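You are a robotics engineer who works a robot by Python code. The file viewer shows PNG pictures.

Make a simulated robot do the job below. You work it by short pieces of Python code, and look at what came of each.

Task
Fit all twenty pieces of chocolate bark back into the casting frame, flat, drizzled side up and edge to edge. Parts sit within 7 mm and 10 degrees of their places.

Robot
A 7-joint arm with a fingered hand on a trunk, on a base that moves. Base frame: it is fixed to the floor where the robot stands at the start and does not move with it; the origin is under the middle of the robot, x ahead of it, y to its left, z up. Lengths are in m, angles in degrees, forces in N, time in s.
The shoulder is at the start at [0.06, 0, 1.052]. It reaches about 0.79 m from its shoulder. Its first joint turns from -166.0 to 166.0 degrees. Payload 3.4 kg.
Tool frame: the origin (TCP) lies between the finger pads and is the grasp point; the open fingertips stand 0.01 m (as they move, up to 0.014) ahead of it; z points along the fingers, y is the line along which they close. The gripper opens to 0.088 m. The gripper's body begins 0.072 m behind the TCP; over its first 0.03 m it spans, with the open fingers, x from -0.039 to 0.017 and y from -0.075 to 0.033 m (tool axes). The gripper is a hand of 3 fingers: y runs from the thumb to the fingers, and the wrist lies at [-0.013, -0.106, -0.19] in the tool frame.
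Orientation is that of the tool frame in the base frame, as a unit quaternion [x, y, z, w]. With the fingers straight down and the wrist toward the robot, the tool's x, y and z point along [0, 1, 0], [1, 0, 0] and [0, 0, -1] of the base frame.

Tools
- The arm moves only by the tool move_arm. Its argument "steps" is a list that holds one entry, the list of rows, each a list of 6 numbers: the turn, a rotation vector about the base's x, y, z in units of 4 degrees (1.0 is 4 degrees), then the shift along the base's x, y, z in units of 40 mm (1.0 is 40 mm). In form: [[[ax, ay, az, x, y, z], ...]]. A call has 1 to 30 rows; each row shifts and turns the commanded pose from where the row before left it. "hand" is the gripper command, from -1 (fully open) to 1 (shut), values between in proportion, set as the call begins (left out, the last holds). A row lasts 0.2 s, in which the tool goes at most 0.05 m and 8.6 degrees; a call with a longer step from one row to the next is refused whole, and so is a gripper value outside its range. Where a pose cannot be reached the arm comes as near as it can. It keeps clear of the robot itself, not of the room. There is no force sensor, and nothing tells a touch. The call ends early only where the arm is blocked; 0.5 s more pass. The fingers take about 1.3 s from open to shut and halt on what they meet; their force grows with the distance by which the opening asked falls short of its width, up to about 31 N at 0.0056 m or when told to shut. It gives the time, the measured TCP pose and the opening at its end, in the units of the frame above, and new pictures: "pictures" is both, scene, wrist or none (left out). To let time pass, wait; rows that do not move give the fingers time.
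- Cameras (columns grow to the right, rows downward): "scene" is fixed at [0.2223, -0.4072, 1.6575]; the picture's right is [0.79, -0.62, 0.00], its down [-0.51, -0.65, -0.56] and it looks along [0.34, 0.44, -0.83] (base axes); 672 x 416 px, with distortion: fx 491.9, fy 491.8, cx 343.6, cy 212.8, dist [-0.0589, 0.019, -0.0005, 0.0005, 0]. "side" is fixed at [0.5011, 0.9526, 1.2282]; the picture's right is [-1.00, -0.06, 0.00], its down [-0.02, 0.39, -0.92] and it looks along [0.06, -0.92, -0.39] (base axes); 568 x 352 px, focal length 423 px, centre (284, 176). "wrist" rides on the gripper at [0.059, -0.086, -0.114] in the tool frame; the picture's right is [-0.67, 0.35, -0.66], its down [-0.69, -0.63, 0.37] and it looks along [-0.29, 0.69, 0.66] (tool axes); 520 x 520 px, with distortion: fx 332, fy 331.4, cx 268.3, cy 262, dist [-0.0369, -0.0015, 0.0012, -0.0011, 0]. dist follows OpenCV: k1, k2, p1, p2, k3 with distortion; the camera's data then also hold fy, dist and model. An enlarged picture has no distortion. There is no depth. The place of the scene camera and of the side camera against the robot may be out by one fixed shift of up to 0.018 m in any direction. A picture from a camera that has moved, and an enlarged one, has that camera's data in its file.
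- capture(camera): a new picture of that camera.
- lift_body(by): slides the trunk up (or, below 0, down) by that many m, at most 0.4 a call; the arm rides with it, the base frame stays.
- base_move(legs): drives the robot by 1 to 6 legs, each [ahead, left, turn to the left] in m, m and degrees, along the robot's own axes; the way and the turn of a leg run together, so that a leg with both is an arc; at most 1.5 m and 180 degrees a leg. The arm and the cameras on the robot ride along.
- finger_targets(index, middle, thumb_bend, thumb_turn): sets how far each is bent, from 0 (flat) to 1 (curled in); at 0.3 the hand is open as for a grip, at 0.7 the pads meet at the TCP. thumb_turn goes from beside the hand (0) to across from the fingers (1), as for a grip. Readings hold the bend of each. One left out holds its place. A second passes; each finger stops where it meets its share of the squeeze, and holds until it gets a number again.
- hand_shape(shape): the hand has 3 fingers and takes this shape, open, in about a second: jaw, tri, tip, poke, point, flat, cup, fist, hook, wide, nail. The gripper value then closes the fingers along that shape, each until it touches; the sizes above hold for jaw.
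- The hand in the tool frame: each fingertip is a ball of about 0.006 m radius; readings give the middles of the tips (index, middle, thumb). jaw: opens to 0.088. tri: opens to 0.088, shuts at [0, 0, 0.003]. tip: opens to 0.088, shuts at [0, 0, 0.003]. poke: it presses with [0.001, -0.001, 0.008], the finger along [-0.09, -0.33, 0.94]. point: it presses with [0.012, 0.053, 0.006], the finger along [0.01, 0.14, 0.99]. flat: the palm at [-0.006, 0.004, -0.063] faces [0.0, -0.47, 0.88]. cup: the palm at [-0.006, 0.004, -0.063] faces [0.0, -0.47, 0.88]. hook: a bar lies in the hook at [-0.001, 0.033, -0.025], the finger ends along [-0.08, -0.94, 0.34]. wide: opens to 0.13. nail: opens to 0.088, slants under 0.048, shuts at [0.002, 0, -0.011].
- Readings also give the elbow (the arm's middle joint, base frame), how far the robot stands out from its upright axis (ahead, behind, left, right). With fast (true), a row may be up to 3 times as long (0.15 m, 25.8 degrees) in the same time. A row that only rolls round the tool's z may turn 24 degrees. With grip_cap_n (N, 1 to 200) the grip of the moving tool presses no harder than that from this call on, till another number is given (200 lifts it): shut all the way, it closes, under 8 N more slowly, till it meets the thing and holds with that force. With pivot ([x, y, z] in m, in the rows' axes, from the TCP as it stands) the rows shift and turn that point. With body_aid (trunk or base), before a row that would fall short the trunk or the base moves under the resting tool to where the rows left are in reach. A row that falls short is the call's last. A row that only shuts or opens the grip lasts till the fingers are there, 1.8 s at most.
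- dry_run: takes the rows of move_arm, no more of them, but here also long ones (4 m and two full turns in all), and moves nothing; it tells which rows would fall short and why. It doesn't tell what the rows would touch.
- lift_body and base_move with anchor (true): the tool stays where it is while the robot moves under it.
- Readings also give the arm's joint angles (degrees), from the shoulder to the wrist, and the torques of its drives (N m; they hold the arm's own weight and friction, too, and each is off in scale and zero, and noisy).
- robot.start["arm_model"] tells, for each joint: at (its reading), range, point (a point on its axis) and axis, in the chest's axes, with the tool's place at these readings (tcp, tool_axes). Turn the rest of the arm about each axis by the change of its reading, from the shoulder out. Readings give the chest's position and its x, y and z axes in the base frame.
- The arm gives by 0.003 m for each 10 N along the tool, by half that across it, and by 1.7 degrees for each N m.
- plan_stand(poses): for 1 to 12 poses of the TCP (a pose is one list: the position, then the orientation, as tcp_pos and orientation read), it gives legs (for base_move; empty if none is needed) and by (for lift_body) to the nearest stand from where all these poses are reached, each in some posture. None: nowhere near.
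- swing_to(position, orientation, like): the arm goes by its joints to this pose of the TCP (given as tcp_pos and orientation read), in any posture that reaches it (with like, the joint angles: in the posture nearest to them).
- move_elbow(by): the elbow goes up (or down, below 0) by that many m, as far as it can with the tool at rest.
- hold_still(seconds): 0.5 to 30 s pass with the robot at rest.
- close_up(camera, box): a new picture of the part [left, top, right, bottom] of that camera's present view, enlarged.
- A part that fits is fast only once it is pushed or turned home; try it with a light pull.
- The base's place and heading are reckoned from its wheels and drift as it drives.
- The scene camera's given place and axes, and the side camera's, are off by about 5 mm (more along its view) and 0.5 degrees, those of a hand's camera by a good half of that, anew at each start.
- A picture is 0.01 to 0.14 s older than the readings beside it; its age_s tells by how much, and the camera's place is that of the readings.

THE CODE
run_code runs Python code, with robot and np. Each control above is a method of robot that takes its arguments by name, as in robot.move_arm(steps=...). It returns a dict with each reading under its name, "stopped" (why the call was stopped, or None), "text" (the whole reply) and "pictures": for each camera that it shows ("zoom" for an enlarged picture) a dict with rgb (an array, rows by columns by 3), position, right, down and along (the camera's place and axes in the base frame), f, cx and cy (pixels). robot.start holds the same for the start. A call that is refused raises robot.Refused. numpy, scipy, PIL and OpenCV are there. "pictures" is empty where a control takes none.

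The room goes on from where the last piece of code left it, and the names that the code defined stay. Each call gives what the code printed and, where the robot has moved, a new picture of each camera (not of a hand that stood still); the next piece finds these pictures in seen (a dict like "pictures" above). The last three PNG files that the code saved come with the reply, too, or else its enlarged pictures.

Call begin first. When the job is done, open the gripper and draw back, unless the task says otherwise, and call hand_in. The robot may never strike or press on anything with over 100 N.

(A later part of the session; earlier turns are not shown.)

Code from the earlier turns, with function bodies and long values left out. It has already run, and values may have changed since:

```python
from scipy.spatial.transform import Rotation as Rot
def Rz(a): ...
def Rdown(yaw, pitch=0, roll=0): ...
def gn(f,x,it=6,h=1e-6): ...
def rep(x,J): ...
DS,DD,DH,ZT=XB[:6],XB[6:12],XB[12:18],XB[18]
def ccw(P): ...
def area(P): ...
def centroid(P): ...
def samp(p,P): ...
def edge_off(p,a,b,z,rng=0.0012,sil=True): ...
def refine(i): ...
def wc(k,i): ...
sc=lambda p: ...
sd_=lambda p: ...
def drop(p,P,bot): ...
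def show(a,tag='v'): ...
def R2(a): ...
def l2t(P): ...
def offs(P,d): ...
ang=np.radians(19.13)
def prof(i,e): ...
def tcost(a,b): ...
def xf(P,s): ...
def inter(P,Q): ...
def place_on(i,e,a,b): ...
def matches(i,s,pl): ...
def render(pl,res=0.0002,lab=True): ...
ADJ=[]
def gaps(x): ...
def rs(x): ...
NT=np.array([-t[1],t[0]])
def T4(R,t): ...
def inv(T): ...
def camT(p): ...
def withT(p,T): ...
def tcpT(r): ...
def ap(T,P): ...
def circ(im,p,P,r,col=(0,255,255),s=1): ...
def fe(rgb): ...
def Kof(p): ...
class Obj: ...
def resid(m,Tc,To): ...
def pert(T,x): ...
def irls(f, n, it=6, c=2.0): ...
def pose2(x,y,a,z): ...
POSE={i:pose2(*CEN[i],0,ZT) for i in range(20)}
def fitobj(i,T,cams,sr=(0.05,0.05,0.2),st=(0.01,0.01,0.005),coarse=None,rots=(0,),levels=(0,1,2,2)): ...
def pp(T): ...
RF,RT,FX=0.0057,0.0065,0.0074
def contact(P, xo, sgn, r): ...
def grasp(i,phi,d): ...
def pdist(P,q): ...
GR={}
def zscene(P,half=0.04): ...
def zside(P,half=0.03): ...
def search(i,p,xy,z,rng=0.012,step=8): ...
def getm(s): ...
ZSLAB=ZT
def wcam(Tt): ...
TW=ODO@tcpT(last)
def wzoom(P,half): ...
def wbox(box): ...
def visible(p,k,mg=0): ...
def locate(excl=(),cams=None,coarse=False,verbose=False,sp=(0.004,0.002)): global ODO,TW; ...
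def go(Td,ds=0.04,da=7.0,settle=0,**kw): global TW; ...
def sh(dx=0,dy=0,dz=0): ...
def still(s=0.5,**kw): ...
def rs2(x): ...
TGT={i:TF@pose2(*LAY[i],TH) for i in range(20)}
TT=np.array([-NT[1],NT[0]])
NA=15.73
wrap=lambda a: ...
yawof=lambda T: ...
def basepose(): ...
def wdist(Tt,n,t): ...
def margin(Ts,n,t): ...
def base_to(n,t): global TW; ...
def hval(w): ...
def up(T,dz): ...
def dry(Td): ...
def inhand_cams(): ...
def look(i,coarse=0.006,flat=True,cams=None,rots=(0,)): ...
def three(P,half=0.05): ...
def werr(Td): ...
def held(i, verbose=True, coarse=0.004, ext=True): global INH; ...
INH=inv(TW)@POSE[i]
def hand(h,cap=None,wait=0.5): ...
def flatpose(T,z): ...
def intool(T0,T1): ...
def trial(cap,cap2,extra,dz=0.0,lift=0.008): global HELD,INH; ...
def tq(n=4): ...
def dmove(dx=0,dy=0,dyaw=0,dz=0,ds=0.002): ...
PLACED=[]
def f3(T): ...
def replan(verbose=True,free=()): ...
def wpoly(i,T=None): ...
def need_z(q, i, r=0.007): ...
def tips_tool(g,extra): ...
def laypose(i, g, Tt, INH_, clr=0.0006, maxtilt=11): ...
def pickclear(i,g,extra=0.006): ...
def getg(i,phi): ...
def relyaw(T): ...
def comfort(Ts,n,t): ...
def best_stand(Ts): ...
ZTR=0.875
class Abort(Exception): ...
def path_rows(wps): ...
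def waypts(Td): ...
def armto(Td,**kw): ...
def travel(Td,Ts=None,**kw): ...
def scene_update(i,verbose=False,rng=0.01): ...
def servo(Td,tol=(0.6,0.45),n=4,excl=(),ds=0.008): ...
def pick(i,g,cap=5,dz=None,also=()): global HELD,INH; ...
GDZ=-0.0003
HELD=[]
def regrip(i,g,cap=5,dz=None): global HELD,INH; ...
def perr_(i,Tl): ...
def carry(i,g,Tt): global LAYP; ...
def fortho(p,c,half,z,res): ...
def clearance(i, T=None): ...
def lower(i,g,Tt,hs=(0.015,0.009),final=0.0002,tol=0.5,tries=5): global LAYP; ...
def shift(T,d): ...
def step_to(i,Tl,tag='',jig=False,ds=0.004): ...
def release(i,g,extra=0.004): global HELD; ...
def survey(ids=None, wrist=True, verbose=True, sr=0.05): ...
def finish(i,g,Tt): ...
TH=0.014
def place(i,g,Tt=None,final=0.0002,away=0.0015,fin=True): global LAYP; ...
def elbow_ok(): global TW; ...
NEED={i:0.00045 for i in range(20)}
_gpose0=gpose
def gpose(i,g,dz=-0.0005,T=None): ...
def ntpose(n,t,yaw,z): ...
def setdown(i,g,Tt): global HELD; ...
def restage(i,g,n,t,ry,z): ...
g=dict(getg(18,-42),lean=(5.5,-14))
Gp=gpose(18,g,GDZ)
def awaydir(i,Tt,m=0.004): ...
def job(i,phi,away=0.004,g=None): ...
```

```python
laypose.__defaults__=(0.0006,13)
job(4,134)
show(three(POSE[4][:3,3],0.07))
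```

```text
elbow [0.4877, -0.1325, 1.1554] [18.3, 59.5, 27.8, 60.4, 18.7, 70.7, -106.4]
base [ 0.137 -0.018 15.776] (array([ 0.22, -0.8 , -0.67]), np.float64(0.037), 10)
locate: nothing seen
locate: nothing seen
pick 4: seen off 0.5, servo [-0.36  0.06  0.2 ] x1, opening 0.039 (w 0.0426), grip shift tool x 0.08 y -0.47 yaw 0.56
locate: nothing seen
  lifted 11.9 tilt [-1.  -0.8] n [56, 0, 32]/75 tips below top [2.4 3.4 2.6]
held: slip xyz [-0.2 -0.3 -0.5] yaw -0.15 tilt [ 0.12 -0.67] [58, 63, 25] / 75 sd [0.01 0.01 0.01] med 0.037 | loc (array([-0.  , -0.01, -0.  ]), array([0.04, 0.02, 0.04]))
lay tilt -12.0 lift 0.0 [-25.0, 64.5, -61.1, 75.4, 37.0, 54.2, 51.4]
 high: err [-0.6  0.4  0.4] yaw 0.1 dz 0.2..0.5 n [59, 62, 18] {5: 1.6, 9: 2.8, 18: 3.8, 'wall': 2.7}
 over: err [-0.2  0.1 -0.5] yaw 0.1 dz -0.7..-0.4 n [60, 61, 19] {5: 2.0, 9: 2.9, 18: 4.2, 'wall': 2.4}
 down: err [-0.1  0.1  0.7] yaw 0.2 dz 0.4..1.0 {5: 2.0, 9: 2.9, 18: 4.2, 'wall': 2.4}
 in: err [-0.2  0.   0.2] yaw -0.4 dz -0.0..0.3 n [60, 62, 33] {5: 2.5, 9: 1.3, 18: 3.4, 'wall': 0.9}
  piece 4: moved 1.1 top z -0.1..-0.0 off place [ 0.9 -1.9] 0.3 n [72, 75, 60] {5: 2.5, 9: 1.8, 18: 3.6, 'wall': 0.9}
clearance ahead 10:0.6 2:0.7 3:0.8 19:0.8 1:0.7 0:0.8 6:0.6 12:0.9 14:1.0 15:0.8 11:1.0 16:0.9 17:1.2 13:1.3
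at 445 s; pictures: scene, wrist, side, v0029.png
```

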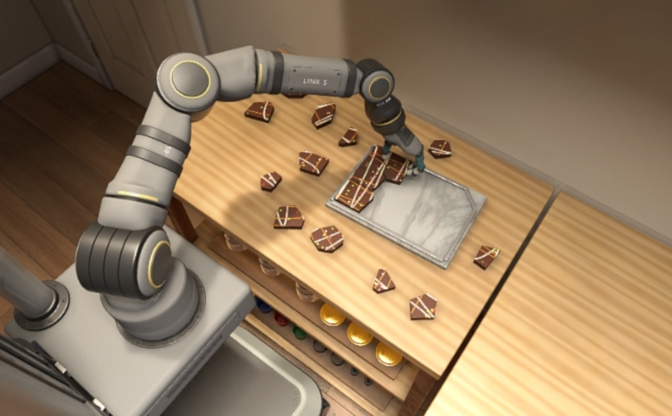

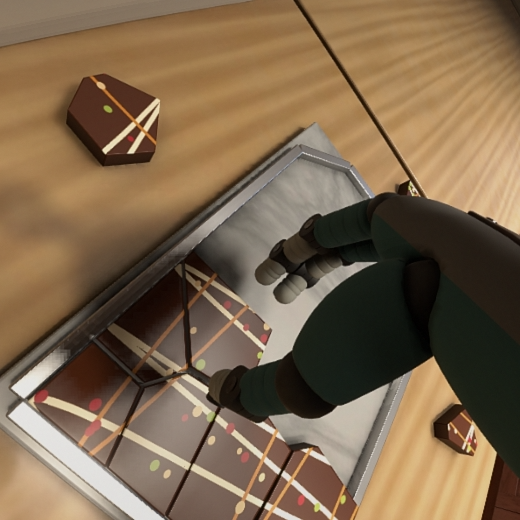

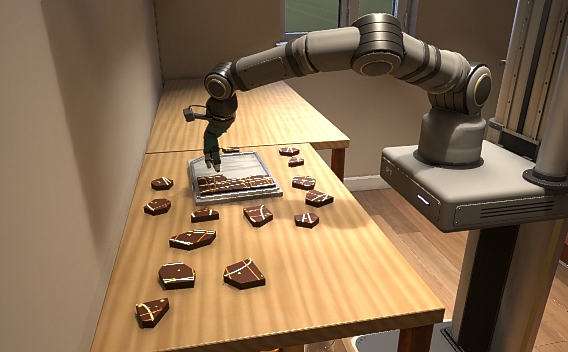

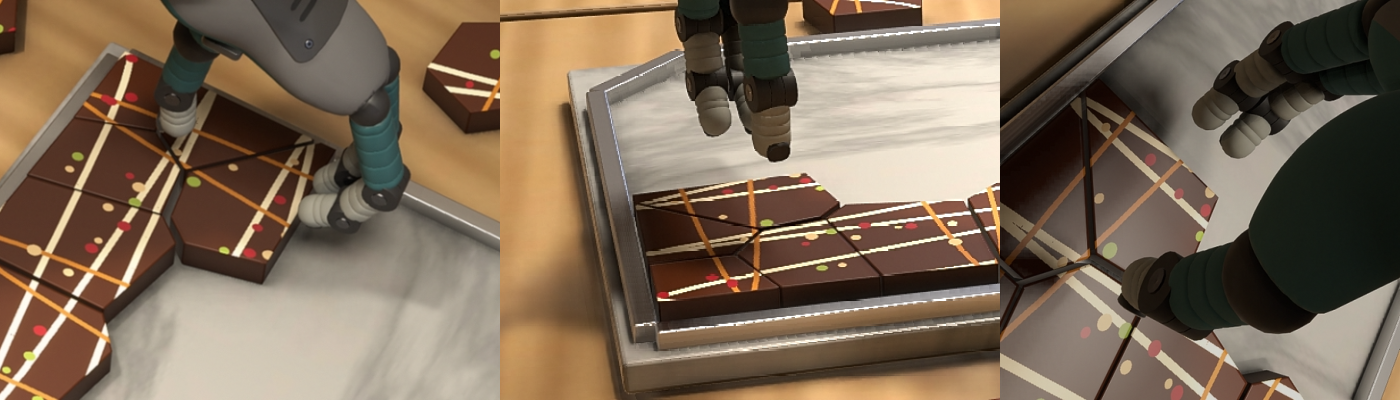

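```python
NEED.update({3:0.0014,12:0.0014,1:0.0008,14:0.0008,15:0.0008,11:0.0008,16:0.0009,17:0.0011,13:0.0025})
x_,mg=replan(free=[4]); print('4 should move',((x_[4]-f3(POSE[4]))*[1000,1000,57.3]).round(1),clearance(4,TGT[4]))
def pushpose(i,az,who,off=0.0,gap=0.003,pitch=15,op=0.06,zc=0.0085):
    # az: world heading of the push; pusher passes through the centroid, offset to the left by off
    u=R2(np.radians(az))[:,0]; v=np.array([-u[1],u[0]]); P=(wpoly(i)-POSE[i][:2,3])@R2(np.radians(az))
    if who=='fingers':
        cs=[contact(P,off+s*0.0077,-1,RF) for s in (1,-1)]; s0=min(c[0] for c in cs); Rr=Rdown(az+180,pitch); tip=np.array([0,op/2+0.0055,0.003])
    else:
        cs=[contact(P,off,-1,RT)]; s0=cs[0][0]; Rr=Rdown(az,-pitch); tip=np.array([0,-op/2-0.0065,0.003])
    q=np.r_[POSE[i][:2,3]+u*(s0-gap)+v*off,ZSLAB+zc]; T=T4(Rr,q-Rr@tip)
    tp=np.array([[0.0077,op/2+0.0055,0.003],[-0.0077,op/2+0.0055,0.003],[0,-op/2-0.0065,0.003]])
    c=min(w[2]-need_z(w[:2],-1) for w in ap(T,tp))
    return T,c,[round(c_[1]) for c_ in cs]
def push(i,az,who,dist,off=0.0,op=0.06,gap=0.003,maxover=0.0025,**kw):
    T,c,an=pushpose(i,az,who,off,gap=gap,op=op,**kw); print(f'push {i}: finger room {c*1000:.1f} contact angles {an} yaw {relyaw(T):.0f}')
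    if c<0: raise Abort('no room for the pusher')
    u=np.r_[R2(np.radians(az))[:,0],0]
    if np.linalg.norm(TW[:2,3]-T[:2,3])>0.05 or abs(wrap(relyaw(TW)-relyaw(T)))>25: travel(up(T,0.045),[T,up(T,0.05)],hand=hval(op))
    else: go(up(T,0.028),hand=hval(op))
    go(up(T,0.02),ds=0.015); still(); locate(coarse=True); servo(up(T,0.017),tol=(0.9,1.0)); go(T,ds=0.004); still(); locate(excl=[i])
    P0=POSE[i].copy(); adv=(TW[:3,3]-T[:3,3])@u; done=0; st=gap-adv+dist*0.6-0.0004
    for k in range(8):
        go(shift(T4(TW[:3,:3],np.r_[TW[:2,3],T[2,3]]),u*st),ds=0.0015); still(); locate(excl=[i])
        Tn,inf=look(i,coarse=0.004,rots=(-3,0,3),cams=[wzoom(POSE[i][:3,3],0.045),zscene(POSE[i][:3,3])]); POSE[i]=Tn
        done=(Tn[:3,3]-P0[:3,3])@u; adv=(TW[:3,3]-T[:3,3])@u
        print(f'  advance {adv*1000:.1f} piece {done*1000:.1f} yaw {wrap(yawof(Tn)-yawof(P0)):.1f}',clearance(i))
        if done>dist-0.0003 or adv-gap-done>maxover: break
        st=float(np.clip((dist-done)*0.8,0.0007,0.003))
    go(shift(TW,-u*0.002)); go(sh(dz=0.025),ds=0.006); still(); locate(excl=[i])
    survey([i]); survey([j for j in PLACED if j!=i and np.linalg.norm(POSE[j][:2,3]-POSE[i][:2,3])<0.085],verbose=False); replan()
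def edge_az(i,j):
    # heading of a push square to piece i's edge that faces piece j
    e=[(e if a==i else f) for a,e,b,f in ADJ if {a,b}=={i,j}][0]; P=wpoly(i); t=P[(e+1)%len(P)]-P[e]
    return np.degrees(np.arctan2(t[0],-t[1]))
print(edge_az(4,10)-np.degrees(ang))
push(4,edge_az(4,10),'fingers',0.0017)
show(three(POSE[4][:3,3],0.07))
```

```text
clearance ahead 4:0.6 10:0.6 2:0.6 3:1.1 19:0.7 1:0.7 0:0.8 6:0.5 12:1.0 14:1.0 15:0.8 11:1.0 16:1.0 17:1.2 13:1.4
4 should move [   0.3    1.2 -360.1] {5: 2.0, 9: 0.6, 18: 2.4, 'wall': 0.6}
93.47133637597008
push 4: finger room 1.5 contact angles [0, 0] yaw -83
  advance 4.1 piece 0.4 yaw -0.1 {5: 2.3, 9: 1.4, 18: 3.2, 'wall': 0.9}
  advance 4.8 piece 1.1 yaw -0.3 {5: 2.0, 9: 0.8, 18: 2.5, 'wall': 0.8}
  advance 4.8 piece 1.1 yaw -0.3 {5: 1.9, 9: 0.7, 18: 2.5, 'wall': 0.8}
  advance 6.1 piece 2.3 yaw -0.6 {5: 1.0, 9: -0.1, 18: 1.3, 'wall': 1.1}
  piece 4: moved 0.0 top z -0.0..-0.0 off place [0.8 0.5] -0.3 n [67, 75, 61] {5: 1.0, 9: -0.1, 18: 1.2, 'wall': 1.1}
clearance ahead 10:0.5 2:0.6 3:1.2 19:0.7 1:0.7 0:0.8 6:0.5 12:0.9 14:1.0 15:0.8 11:1.0 16:1.0 17:1.2 13:1.4
at 457 s; pictures: scene, wrist, side, v0030.png
```

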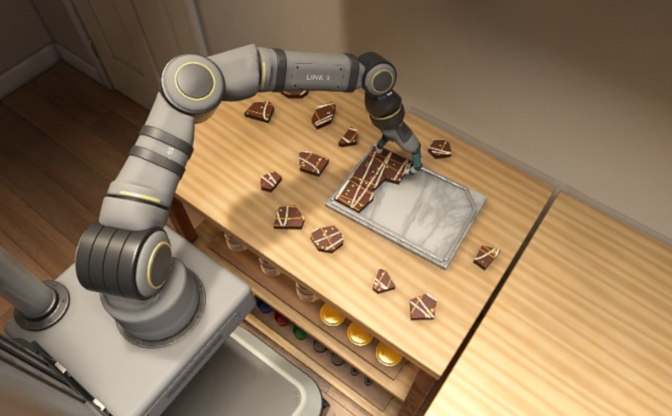

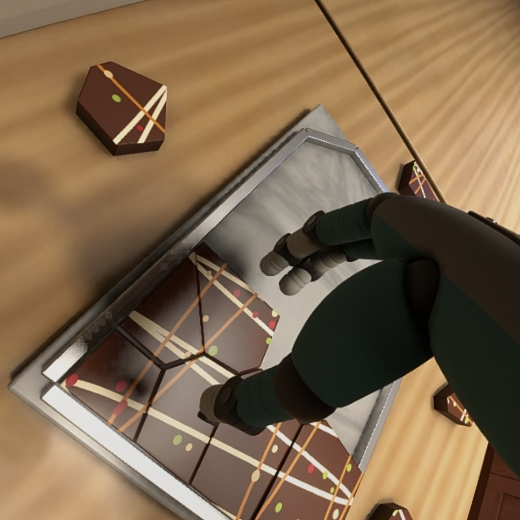

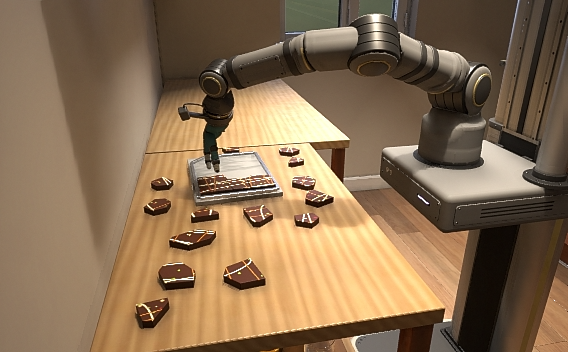

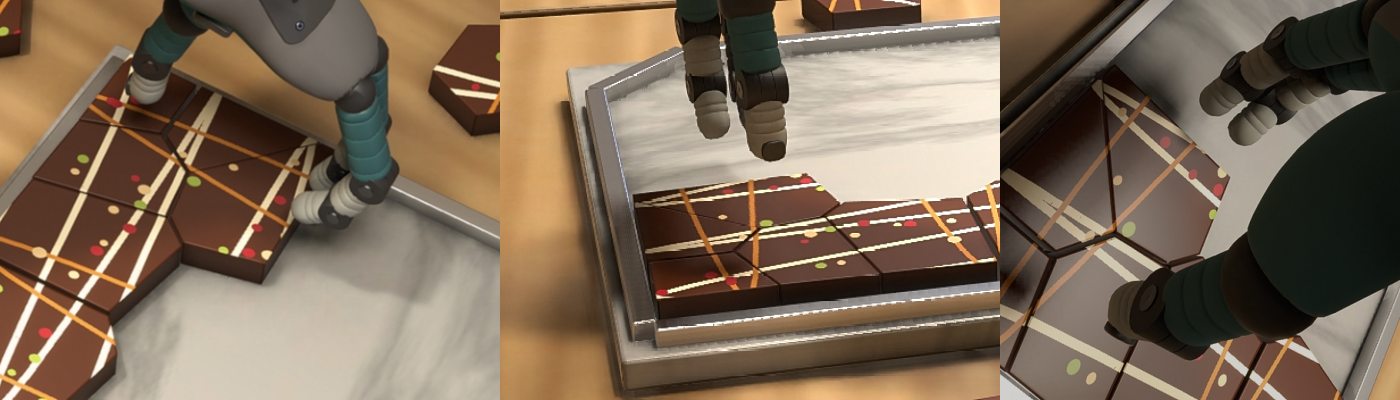

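```python
g_=getg(10,-50); print(g_['angs'].round(),g_['mg'],g_['d'],g_['du'])
job(10,-50)
VERB=True
job(2,120)
show(three(POSE[2][:3,3],0.09))
```

```text
[-16. -16. -16.] 0.005677618232272134 0.0 0.0043411336429703615
elbow [0.4059, 0.0807, 1.2035] [2.2, 46.9, -11.5, 72.7, -15.6, 55.8, 82.2]
pick 10: seen off 0.1, servo [0.02 0.13 0.27] x1, opening 0.0602 (w 0.0602), grip shift tool x 0.54 y -5.02 yaw 0.23
  lifted 11.6 tilt [-0.8 -0.4] n [45, 84, 56]/96 tips below top [2.6 2.9 2.5]
held: slip xyz [0.4 1.2 0.3] yaw -0.29 tilt [ 1.43 -0.02] [69, 2, 87] / 96 sd [0.01 0.01 0.01] med 0.034 | loc (array([ 0.,  0., -0.]), array([0.03, 0.02, 0.04]))
lay tilt 2.5 lift 0.0 [66.7, 67.7, 63.2, 79.9, -43.2, 32.5, -29.1]
 high: err [ 0.3  0.7 -0.1] yaw 0.1 dz -0.2..-0.0 n [69, 0, 83] {4: 1.7, 'wall': 1.8}
 over: err [-0.1 -0.8 -0.3] yaw 0.7 dz -0.6..-0.0 n [69, 0, 86] {4: 2.4, 'wall': 2.5}
 down: err [-0.2  0.4  0.5] yaw 0.1 dz -0.9..1.7 {4: 1.7, 'wall': 2.3}
 in: err [-0.4 -0.1 -0.3] yaw 0.2 dz -0.5..-0.1 n [74, 0, 90] {4: 1.1, 'wall': 0.9}
 in: err [-0.3  0.  -0.1] yaw -0.1 dz -0.5..0.2 n [74, 4, 90] {4: 1.2, 'wall': 0.9}
  piece 10: moved 1.1 top z 0.0..0.0 off place [0.8 0.8] 0.0 n [23, 96, 83] {4: 0.4, 'wall': 1.1}
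clearance ahead 2:0.6 3:1.2 19:0.7 1:0.7 0:0.8 6:0.5 12:0.9 14:1.0 15:0.8 11:1.0 16:1.0 17:1.2 13:1.3
elbow [0.3952, -0.0373, 1.207] [39.2, 45.8, 16.1, 80.5, 34.3, 30.5, -76.9]
base [ 0.133  0.106 16.083] (array([-0.25, -0.06, -0.66]), np.float64(0.032), 6)
locate: nothing seen
locate: nothing seen
pick 2: seen off 1.6, servo [ 0.24 -0.05  0.17] x2, opening 0.0526 (w 0.0566), grip shift tool x 0.31 y -0.31 yaw 0.49
locate: nothing seen
  lifted 11.8 tilt [ 1.3 -1.2] n [43, 50, 30]/83 tips below top [3.9 3.5 2.8]
base [ 0.138 -0.174 16.244] (array([ 0.81,  1.37, -0.58]), np.float64(0.029), 15)
held: slip xyz [0.6 1.2 0.2] yaw 2.10 tilt [-0.85  1.29] [45, 72, 43] / 83 sd [0.01 0.01 0.01] med 0.062 | loc (array([ 0.  ,  0.  , -0.01]), array([0.11, 0.13, 0.32]))
lay tilt -10.0 lift 0.0 [-26.2, 65.5, -55.3, 65.6, 25.5, 61.8, 70.8]
 high: err [ 0.5  0.2 -0.6] yaw 0.1 dz -0.7..-0.5 n [43, 71, 46] {10: 2.2, 'wall': 2.0}
 over: err [-0.4 -0.1  1. ] yaw 0.0 dz 0.6..1.2 n [45, 72, 47] {10: 2.1, 'wall': 3.0}
 down: err [0.1 0.3 0.7] yaw -0.6 dz -0.7..1.7 {10: 2.0, 'wall': 1.9}
 in: err [-0.4 -0.3 -0.4] yaw 0.4 dz -0.6..-0.3 n [43, 67, 48] {10: 1.9, 'wall': 0.9}
 in: err [-0.3 -0.1 -0.4] yaw 0.1 dz -0.7..-0.2 n [42, 69, 49] {10: 1.9, 'wall': 0.9}
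  piece 2: moved 1.3 top z -0.0..0.1 off place [ 1.  -0.6] 0.2 n [76, 81, 51] {10: 2.3, 'wall': 0.9}
clearance ahead 3:1.0 19:0.7 1:0.7 0:0.7 6:0.5 12:0.9 14:1.0 15:0.8 11:1.0 16:1.0 17:1.2 13:1.3
at 530 s; pictures: scene, wrist, side, v0031.png
```

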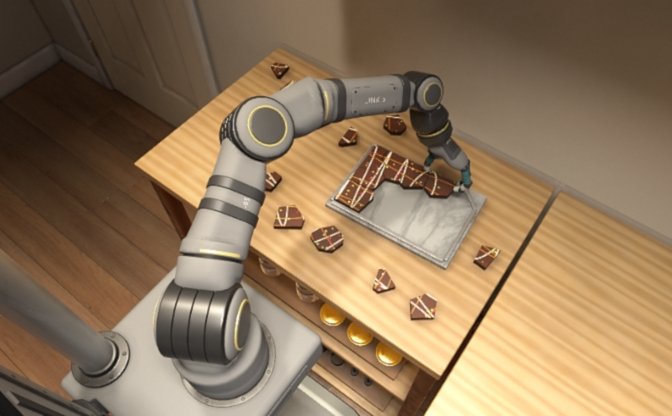

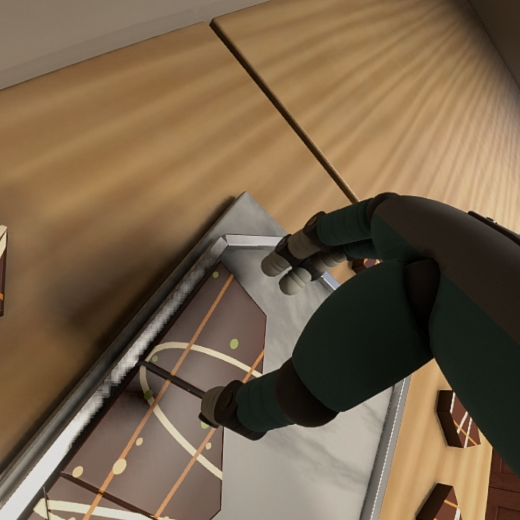

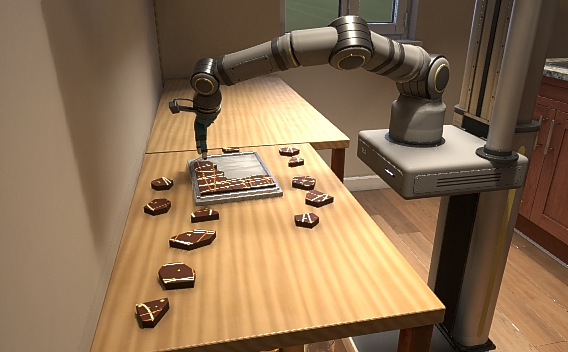

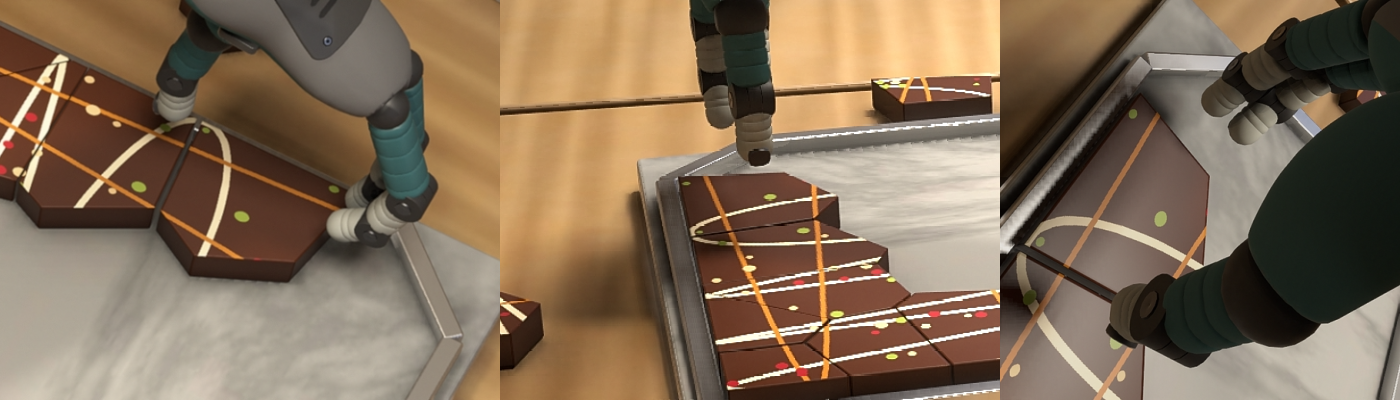

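```python
push(2,edge_az(2,3),'fingers',0.0013)
job(3,-52)
show(three(POSE[3][:3,3],0.09))
```

```text
push 2: finger room 1.5 contact angles [0, 0] yaw -95
  advance 2.7 piece -0.1 yaw -0.0 {10: 2.3, 'wall': 0.9}
  advance 4.2 piece 0.1 yaw -0.0 {10: 2.2, 'wall': 0.9}
  advance 5.2 piece 1.0 yaw -0.0 {10: 1.3, 'wall': 0.9}
  advance 5.8 piece 1.7 yaw -0.0 {10: 0.6, 'wall': 0.9}
  piece 2: moved 0.1 top z -0.0..0.1 off place [1.1 1.2] 0.2 n [75, 80, 56] {10: 0.5, 'wall': 0.9}
clearance ahead 3:1.2 19:0.7 1:0.7 0:0.8 6:0.5 12:0.9 14:1.0 15:0.8 11:1.0 16:1.0 17:1.2 13:1.3
elbow [0.4551, -0.0245, 1.1726] [-8.7, 54.8, -22.6, 61.0, -4.1, 66.5, 92.7]
base [ 0.141  0.06  16.05 ] (array([ 2.36, -2.39,  0.03]), np.float64(0.037), 14)
pick 3: seen off 0.2, servo [-0.24 -0.12  0.05] x3, opening 0.0395 (w 0.0435), grip shift tool x 0.03 y -0.12 yaw 0.28
  lifted 12.4 tilt [1.5 0.8] n [49, 84, 55]/98 tips below top [4.1 3.7 2. ]
held: slip xyz [ 0.3  0.1 -0.2] yaw 0.22 tilt [0.25 0.14] [64, 63, 76] / 98 sd [0.01 0.01 0.01] med 0.044 | loc (array([-0.,  0., -0.]), array([0.08, 0.08, 0.23]))
lay tilt 4.0 lift 0.0 [38.2, 56.2, 4.2, 64.8, -19.0, 18.0, 21.6]
 high: err [-0.4  0.   0. ] yaw 0.0 dz -0.2..0.2 n [64, 60, 76] {2: 1.9, 'wall': 2.2}
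 over: err [ 0.2  0.  -0. ] yaw 0.1 dz -0.2..0.1 n [64, 61, 76] {2: 2.0, 'wall': 2.0}
 down: err [ 0.4 -0.2  0.8] yaw 0.1 dz 0.4..1.1 {2: 2.2, 'wall': 1.7}
 in: err [-0.  -0.2 -0.1] yaw -0.5 dz -0.5..0.3 n [61, 60, 75] {2: 2.5, 'wall': 1.2}
 in: err [0.3 0.6 0.3] yaw -0.6 dz -0.9..1.4 n [61, 60, 72] {2: 1.8, 'wall': 0.9}
 in: err [-0.1  0.   0.2] yaw 0.4 dz -0.3..0.7 n [62, 61, 75] {2: 2.0, 'wall': 1.2}
  piece 3: moved 1.4 top z -0.0..0.0 off place [-0.9  0.6] 0.1 n [86, 94, 64] {2: 1.9, 'wall': 2.2}
clearance ahead 19:0.6 1:0.7 0:0.6 6:0.5 12:0.8 14:0.9 15:0.6 11:0.9 16:0.8 17:1.0 13:1.1
at 581 s; pictures: scene, wrist, side, v0032.png
```

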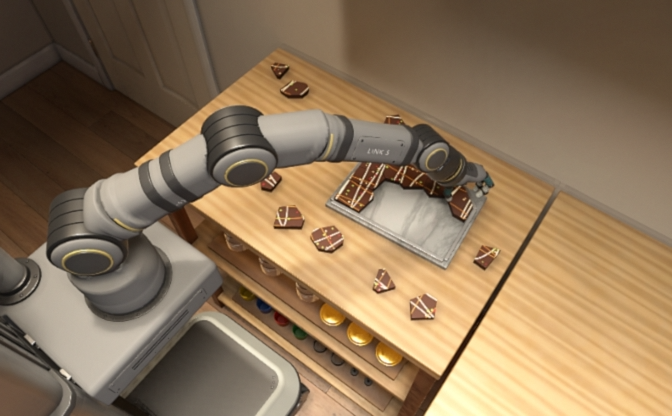

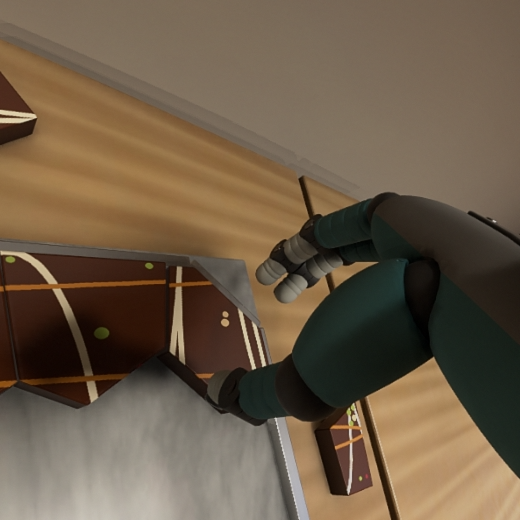

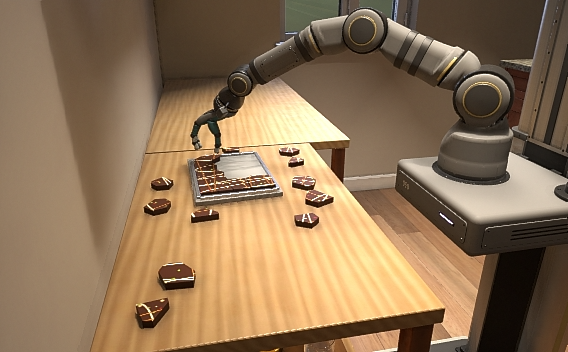

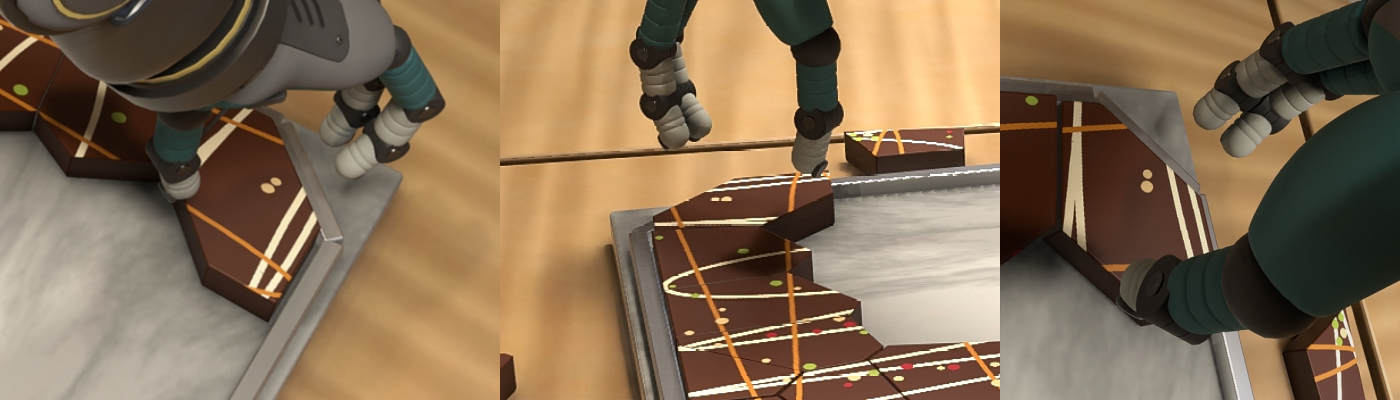

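```python
push(3,edge_az(3,15),'thumb',0.0019)
g_=getg(19,22); print(g_['angs'].round(),g_['mg'],g_['d'],g_['du'], pickclear(19,g_))
job(19,22)
show(three(POSE[19][:3,3],0.09))
```

```text
push 3: finger room 1.5 contact angles [0] yaw -44
  advance 4.1 piece 0.9 yaw -0.4 {2: 2.2, 'wall': 1.4}
  advance 5.1 piece 2.0 yaw -0.3 {2: 2.8, 'wall': 0.4}
  piece 3: moved 0.0 top z -0.1..-0.0 off place [ 0.7 -0.7] -0.2 n [89, 85, 62] {2: 2.8, 'wall': 0.4}
clearance ahead 19:0.8 1:0.7 0:0.8 6:0.5 12:0.9 14:1.0 15:1.1 11:0.9 16:0.9 17:1.3 13:1.3
[13. 11. 11.] 0.007676855250739748 0.0 -0.0028107387285642785 0.0037000000000000366
base [ 0.127 -0.101 16.124] (array([-0.07,  0.8 , -0.46]), np.float64(0.033), 16)
pick 19: seen off 0.1, servo [-0.25  0.17  0.07] x1, opening 0.0415 (w 0.0452), grip shift tool x -0.35 y -2.13 yaw -1.78
  lifted 12.3 tilt [ 1.3 -1.5] n [52, 0, 39]/55 tips below top [3.9 3.7 3.7]
held: slip xyz [-0.3  0.  -0.3] yaw -0.54 tilt [-0.66 -0.43] [49, 0, 40] / 55 sd [0.02 0.02 0.01] med 0.039 | loc (array([ 0., -0., -0.]), array([0.04, 0.03, 0.04]))
lay tilt -4.0 lift 0.0 [77.2, 48.4, 50.8, 97.8, -17.0, 27.4, -47.6]
 high: err [-0.3  0.5  0.7] yaw -1.2 dz 0.1..1.1 n [48, 0, 40] {'wall': 2.0}
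 over: err [ 0.8 -0.1  0.2] yaw -0.3 dz 0.0..0.4 n [49, 0, 43] {'wall': 1.7}
 down: err [ 1.  -0.9  0.2] yaw -0.0 dz -0.7..1.5 {'wall': 1.1}
 in: err [-0.4 -0.2 -0.4] yaw 0.1 dz -0.6..-0.1 n [49, 0, 43] {'wall': 0.6}
  piece 19: moved 0.4 top z -0.0..0.1 off place [-0.  -1.3] 0.6 n [0, 53, 52] {'wall': 0.4}
clearance ahead 1:0.7 0:0.8 6:0.5 12:0.9 14:1.1 15:1.1 11:0.9 16:0.9 17:1.2 13:1.3
at 623 s; pictures: scene, wrist, side, v0033.png
```

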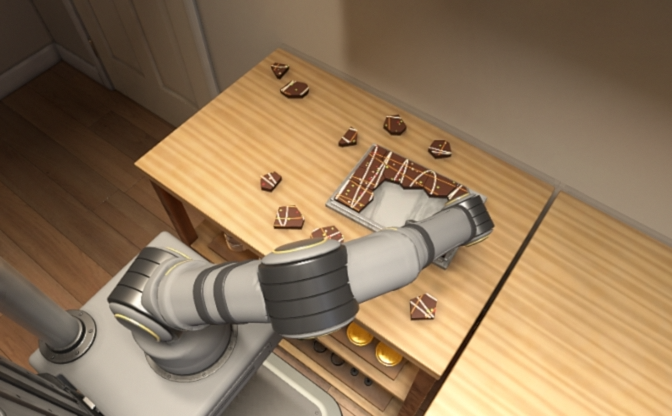

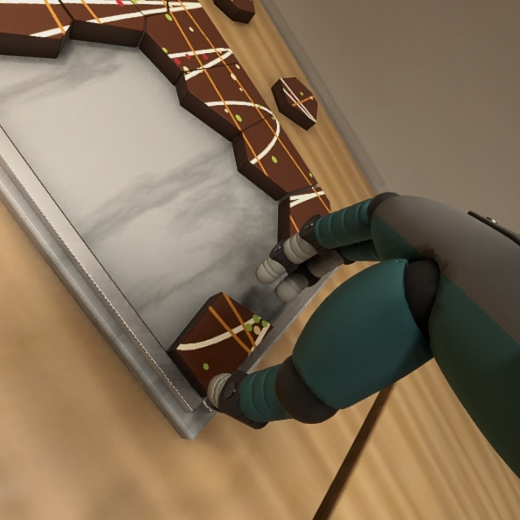

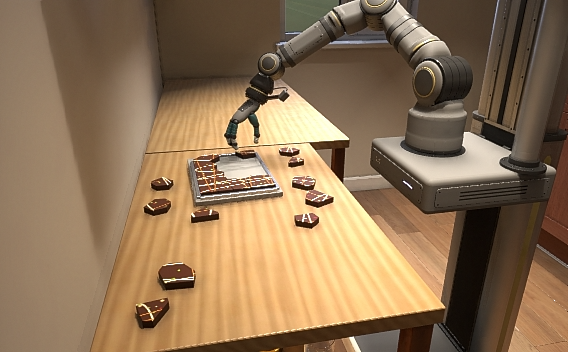

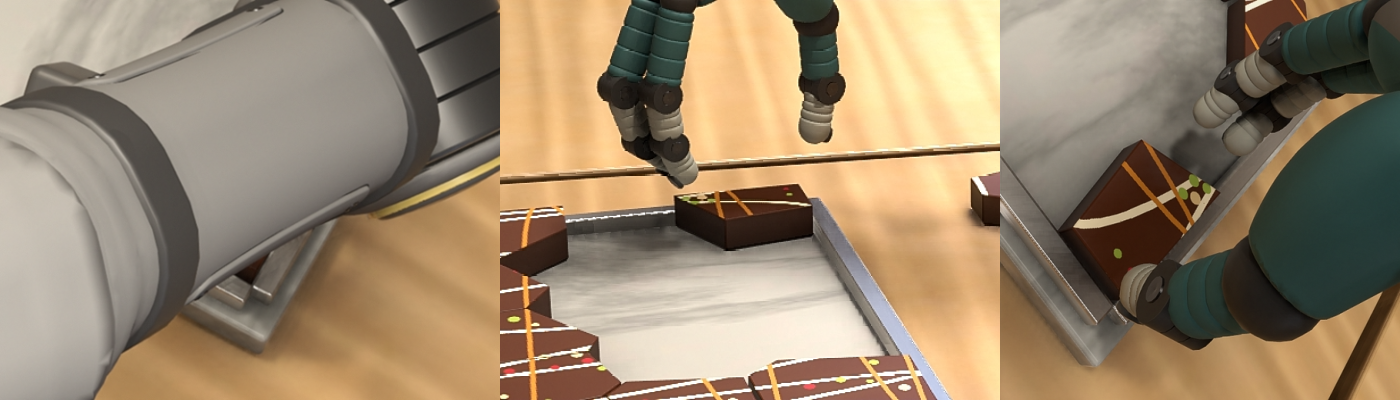

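```python
def options(i,maxc=36):
    print('piece',i,'at',round(POSE[i][:2,3]@NT,2),round(POSE[i][:2,3]@TT,2))
    for g_ in GR[i]:
        if g_['cost']>maxc: continue
        Tp=gpose(i,g_,GDZ); Tq=gpose(i,g_,GDZ,TGT[i]); cp=best_stand([Tp])[2]; cq=best_stand([Tq])[2]
        if max(cp,cq)>-0.2: print(f"  phi {g_['phi']} c{g_['cost']:.0f} w{g_['w']*1000:.0f} {g_['angs'].round()} du {g_['du']*1000:.1f} pick {relyaw(Tp):.0f} ({cp:.1f}) place {relyaw(Tq):.0f} ({cq:.1f}) {g_['nb']}")
for i_ in (1,0,6,14,11): options(i_)
show(np.zeros((8,8,3)))
```

```text
piece 1 at 0.79 0.18
  phi 102 c2 w54 [2. 0. 0.] du -0.1 pick 86 (-1.1) place -87 (1.0) [11]
  phi -136 c11 w48 [8. 8. 8.] du -2.1 pick -152 (-2.7) place 35 (1.0) [3, 15, 19]
  phi 44 c11 w48 [-8. -8. -8.] du 2.2 pick 28 (0.8) place -145 (-0.1) [15, 19]
  phi -78 c17 w55 [-0. -2. -2.] du 0.4 pick -94 (-0.9) place 93 (0.3) [11, 14, 15]
  phi 70 c22 w50 [ 18.  32. -34.] du 0.3 pick 54 (0.1) place -119 (0.6) [15, 19]
  phi -158 c26 w51 [-14.  30. -13.] du -2.7 pick -174 (-3.0) place 13 (1.0) [3, 15, 19]
  phi -56 c27 w58 [ 22.  11. -24.] du 2.0 pick -72 (-0.1) place 115 (-0.3) [11, 14]
  phi 0 c27 w58 [-9. 36. -8.] du -3.8 pick -16 (1.0) place 171 (-1.3) [0, 3, 19]
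  phi 170 c28 w62 [-2. 19. 19.] du -5.1 pick 154 (-3.0) place -19 (0.9) [0, 3]
  phi 144 c35 w65 [  9.  45. -42.] du 0.4 pick 128 (-2.4) place -45 (0.9) [3, 14]
piece 0 at 0.83 0.26
  phi 34 c20 w44 [5. 1. 1.] du -0.1 pick 18 (0.4) place -77 (1.0) [6, 19]
  phi -14 c33 w36 [ -1.  49. -52.] du 0.2 pick -30 (0.3) place -125 (0.5) [14, 19]
  phi -172 c33 w37 [-27. -21. -21.] du 5.7 pick 172 (-3.8) place 77 (0.5) [6, 14, 19]
  phi 128 c35 w40 [ 14.  39. -38.] du -0.3 pick 112 (-2.8) place 17 (1.0) [1, 14]
piece 6 at 0.74 -0.02
  phi -50 c25 w30 [19.  8.  8.] du -2.0 pick -66 (0.4) place 23 (1.0) [17]
  phi -78 c25 w31 [ -9.  36. -38.] du 0.0 pick -94 (0.2) place -5 (1.0) [14, 17]
  phi 18 c29 w55 [-9. -8. -8.] du 2.2 pick 2 (1.0) place 91 (0.7) [0, 12, 14, 17]
  phi 88 c36 w32 [24. 23. 23.] du -6.2 pick 72 (0.4) place 161 (-1.3) [14]
piece 14 at 0.49 -0.28
  phi -118 c13 w42 [4. 6. 6.] du -1.7 pick -134 (0.3) place 130 (-0.6) [1, 6]
  phi -2 c21 w37 [-11. -10. -10.] du 2.7 pick -18 (1.0) place -114 (0.7) [0, 17]
  phi -32 c31 w33 [25. 20. 20.] du -5.2 pick -48 (1.0) place -144 (0.2) [0, 11]
  phi 160 c32 w35 [ -8.  29. -37.] du 0.9 pick 144 (-1.0) place 48 (1.0) [0, 11, 17]
  phi 138 c34 w34 [-30. -15. -15.] du 4.0 pick 122 (-0.4) place 26 (1.0) [0, 11]
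  phi 24 c34 w42 [ 15.  34. -36.] du 0.2 pick 8 (1.0) place -88 (1.0) [0, 1, 17]
  phi -66 c35 w34 [ -9.  54. -46.] du -0.6 pick -82 (1.0) place -178 (-0.8) [0, 6, 11]
  phi -140 c35 w44 [-18.  28. -31.] du 0.7 pick -156 (0.5) place 108 (0.0) [1, 6, 17]
piece 11 at 0.54 0.05
  phi -174 c25 w45 [ -4.  30. -36.] du 0.3 pick 170 (-0.5) place 87 (0.7) [1, 16, 17]
  phi -84 c26 w36 [21. 15. 15.] du -3.8 pick -100 (1.0) place 177 (-1.2) [14, 15]
  phi 112 c26 w36 [  1.  38. -37.] du -0.1 pick 96 (1.0) place 13 (0.9) [14, 15, 16]
  phi -50 c29 w38 [-20. -19. -19.] du 5.2 pick -66 (0.8) place -149 (-0.2) [14, 16]
  phi 40 c30 w43 [  4.  35. -30.] du -1.2 pick 24 (1.0) place -59 (1.0) [1, 15, 17]
  phi 90 c30 w34 [-21. -15. -15.] du 4.0 pick 74 (0.7) place -9 (0.5) [14, 15]
  phi -108 c31 w38 [ -3.  39. -36.] du -0.6 pick -124 (1.0) place 153 (-1.2) [14, 15, 17]
  phi -28 c34 w41 [  2.  38. -41.] du 0.2 pick -44 (0.8) place -127 (0.3) [1, 14, 16]
  phi -152 c35 w46 [18.  8.  8.] du -2.1 pick -168 (-0.1) place 109 (0.0) [1, 17]
at 623 s; pictures: v0034.png
```

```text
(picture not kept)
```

```python
restage(1,getg(1,44),0.65,0.12,-70,ZT)
job(1,102)
show(three(POSE[1][:3,3],0.09))
```

```text
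base [ 0.136  0.111 16.324] (array([-1.01, -4.7 , -0.57]), np.float64(0.019), 2)
pick 1: seen off 0.2, servo [-0.25  0.15  0.17] x1, opening 0.0435 (w 0.0477), grip shift tool x 0.13 y -1.21 yaw 0.09
  lifted 11.4 tilt [-0.7  1.3] n [48, 37, 62]/65 tips below top [3.1 4.1 2.4]
 high: err [ 0.5 -0.4  0.7] yaw -0.4 dz 0.5..0.8 n [23, 47, 33] {'wall': -238.2}
 set: err [-1.1 -0.2  0.4] yaw 1.7 dz 0.0..0.8 n [25, 48, 35] {'wall': -239.4}
set down, shift tool x 0.45 y -0.20 yaw 0.17 [39]
base [ 0.102 -0.072 16.141] (array([-1.12,  0.18, -0.04]), np.float64(0.036), 17)
locate: nothing seen
pick 1: seen off 0.3, servo [0.15 0.12 0.3 ] x1, opening 0.0519 (w 0.0544), grip shift tool x -0.54 y -0.11 yaw -0.27
locate: nothing seen
  lifted 11.6 tilt [ 0.7 -2. ] n [48, 56, 61]/65 tips below top [3.9 2.7 2.7]
held: slip xyz [ 0.4 -0.1  0.2] yaw -0.54 tilt [-1.04 -0.42] [38, 51, 17] / 65 sd [0.02 0.01 0.01] med 0.051 | loc (array([-0.01, -0.  ,  0.  ]), array([0.08, 0.15, 0.25]))
lay tilt 3.0 lift 0.0 [-12.0, 59.7, -43.6, 73.6, -4.3, 46.7, 79.2]
 high: err [-0.9 -0.1  0.4] yaw -0.2 dz 0.1..0.6 n [39, 50, 16] {3: 3.2, 19: 1.3, 'wall': 4.9}
 over: err [-0.3 -0.4 -0.6] yaw -0.2 dz -0.9..-0.2 n [39, 49, 18] {3: 2.6, 19: 1.6, 'wall': 4.4}
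 down: err [-0.2 -0.4 -0.1] yaw -0.2 dz -0.4..0.2 {3: 2.6, 19: 1.6, 'wall': 4.3}
 in: err [ 0.3 -0.   0.3] yaw 0.3 dz 0.2..0.4 n [38, 50, 17] {3: 0.6, 19: 1.6, 'wall': 0.6}
  piece 1: moved 0.6 top z -0.0..-0.0 off place [ 0.3 -0.4] 0.3 n [64, 49, 50] {3: 1.0, 19: 1.6, 'wall': 1.3}
clearance ahead 0:0.8 6:0.5 12:0.9 14:1.0 15:1.1 11:0.8 16:0.9 17:1.1 13:1.2
at 682 s; pictures: scene, wrist, side, v0035.png
```

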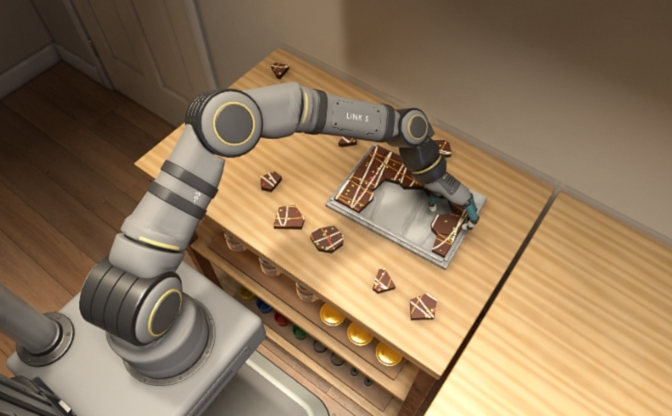

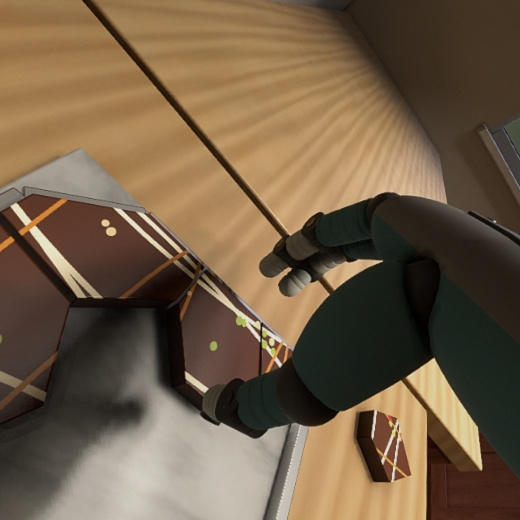

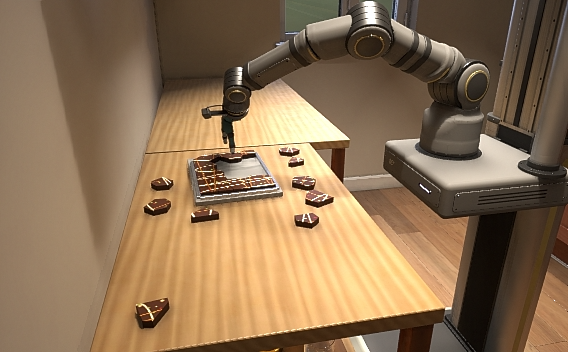

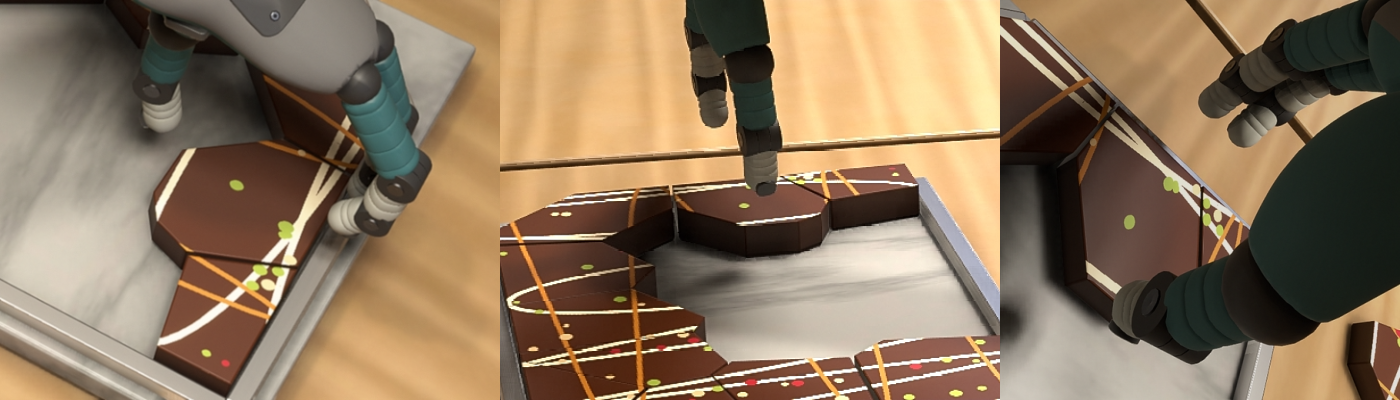

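```python
push(1,edge_az(1,11),'thumb',0.0009)
g_=getg(0,34); print(g_['angs'].round(),g_['mg'],g_['d'],g_['du'], pickclear(0,g_))
job(0,34)
show(three(POSE[0][:3,3],0.09))
```

```text
push 1: finger room 1.5 contact angles [0] yaw -89
  advance 3.2 piece 0.6 yaw 0.0 {3: 1.0, 19: 1.3, 'wall': 0.8}
  advance 4.0 piece 1.0 yaw -0.0 {3: 1.1, 19: 1.0, 'wall': 0.4}
  piece 1: moved 0.0 top z -0.1..0.0 off place [ 0.1 -1.3] 0.4 n [57, 42, 48] {3: 1.0, 19: 1.1, 'wall': 0.4}
clearance ahead 0:0.7 6:0.5 12:0.9 14:1.1 15:1.0 11:1.0 16:0.9 17:1.3 13:1.3
[5. 1. 1.] 0.003871152546893579 -0.007 -0.00013630429704935068 0.0037000000000000366
base [ 0.137  0.176 15.878] (array([-0.85, -1.52, -1.32]), np.float64(0.027), 2)
locate: nothing seen
locate: nothing seen
pick 0: seen off 1.6, servo [-0.15 -0.14 -0.49] x4, opening 0.0403 (w 0.0436), grip shift tool x -0.37 y -0.97 yaw -0.13
locate: nothing seen
  lifted 12.3 tilt [ 0.1 -0.7] n [39, 23, 44]/50 tips below top [3.7 4.5 2.4]
held: slip xyz [ 0.2 -0.2 -0.7] yaw 0.06 tilt [-1.47  1.3 ] [21, 32, 23] / 50 sd [0.02 0.03 0.02] med 0.041 | loc (array([-0.  ,  0.01,  0.01]), array([0.04, 0.15, 0.18]))
lay tilt 9.5 lift 3.7 [19.9, 58.3, -38.6, 73.8, 4.4, 19.1, 40.9]
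 high: err [ 0.2 -0.3  0.1] yaw 0.1 dz -0.0..0.2 n [21, 23, 19] {19: 4.6, 1: 1.7, 'wall': 2.1}
 over: err [0.7 0.5 0.2] yaw -0.2 dz -0.6..0.7 n [22, 21, 20] {19: 4.9, 1: 1.2, 'wall': 2.8}
 over: err [-0.6 -0.   0.4] yaw 0.1 dz 0.4..0.5 n [24, 25, 21] {19: 5.2, 1: 2.5, 'wall': 1.4}
 down: err [-0.5 -0.2  0.2] yaw 0.1 dz -0.1..0.5 {19: 5.0, 1: 2.4, 'wall': 1.4}
 in: err [ 0.4  0.3 -0.3] yaw 0.0 dz -1.0..0.3 n [26, 24, 21] {19: 1.4, 1: 1.3, 'wall': 1.2}
  piece 0: moved 0.8 top z -0.1..-0.0 off place [-0.  -1.4] 1.7 n [50, 50, 49] {19: 0.8, 1: 1.1, 'wall': 0.7}
clearance ahead 6:0.5 12:0.9 14:0.9 15:1.0 11:1.1 16:0.9 17:1.3 13:1.3
at 731 s; pictures: scene, wrist, side, v0036.png
```

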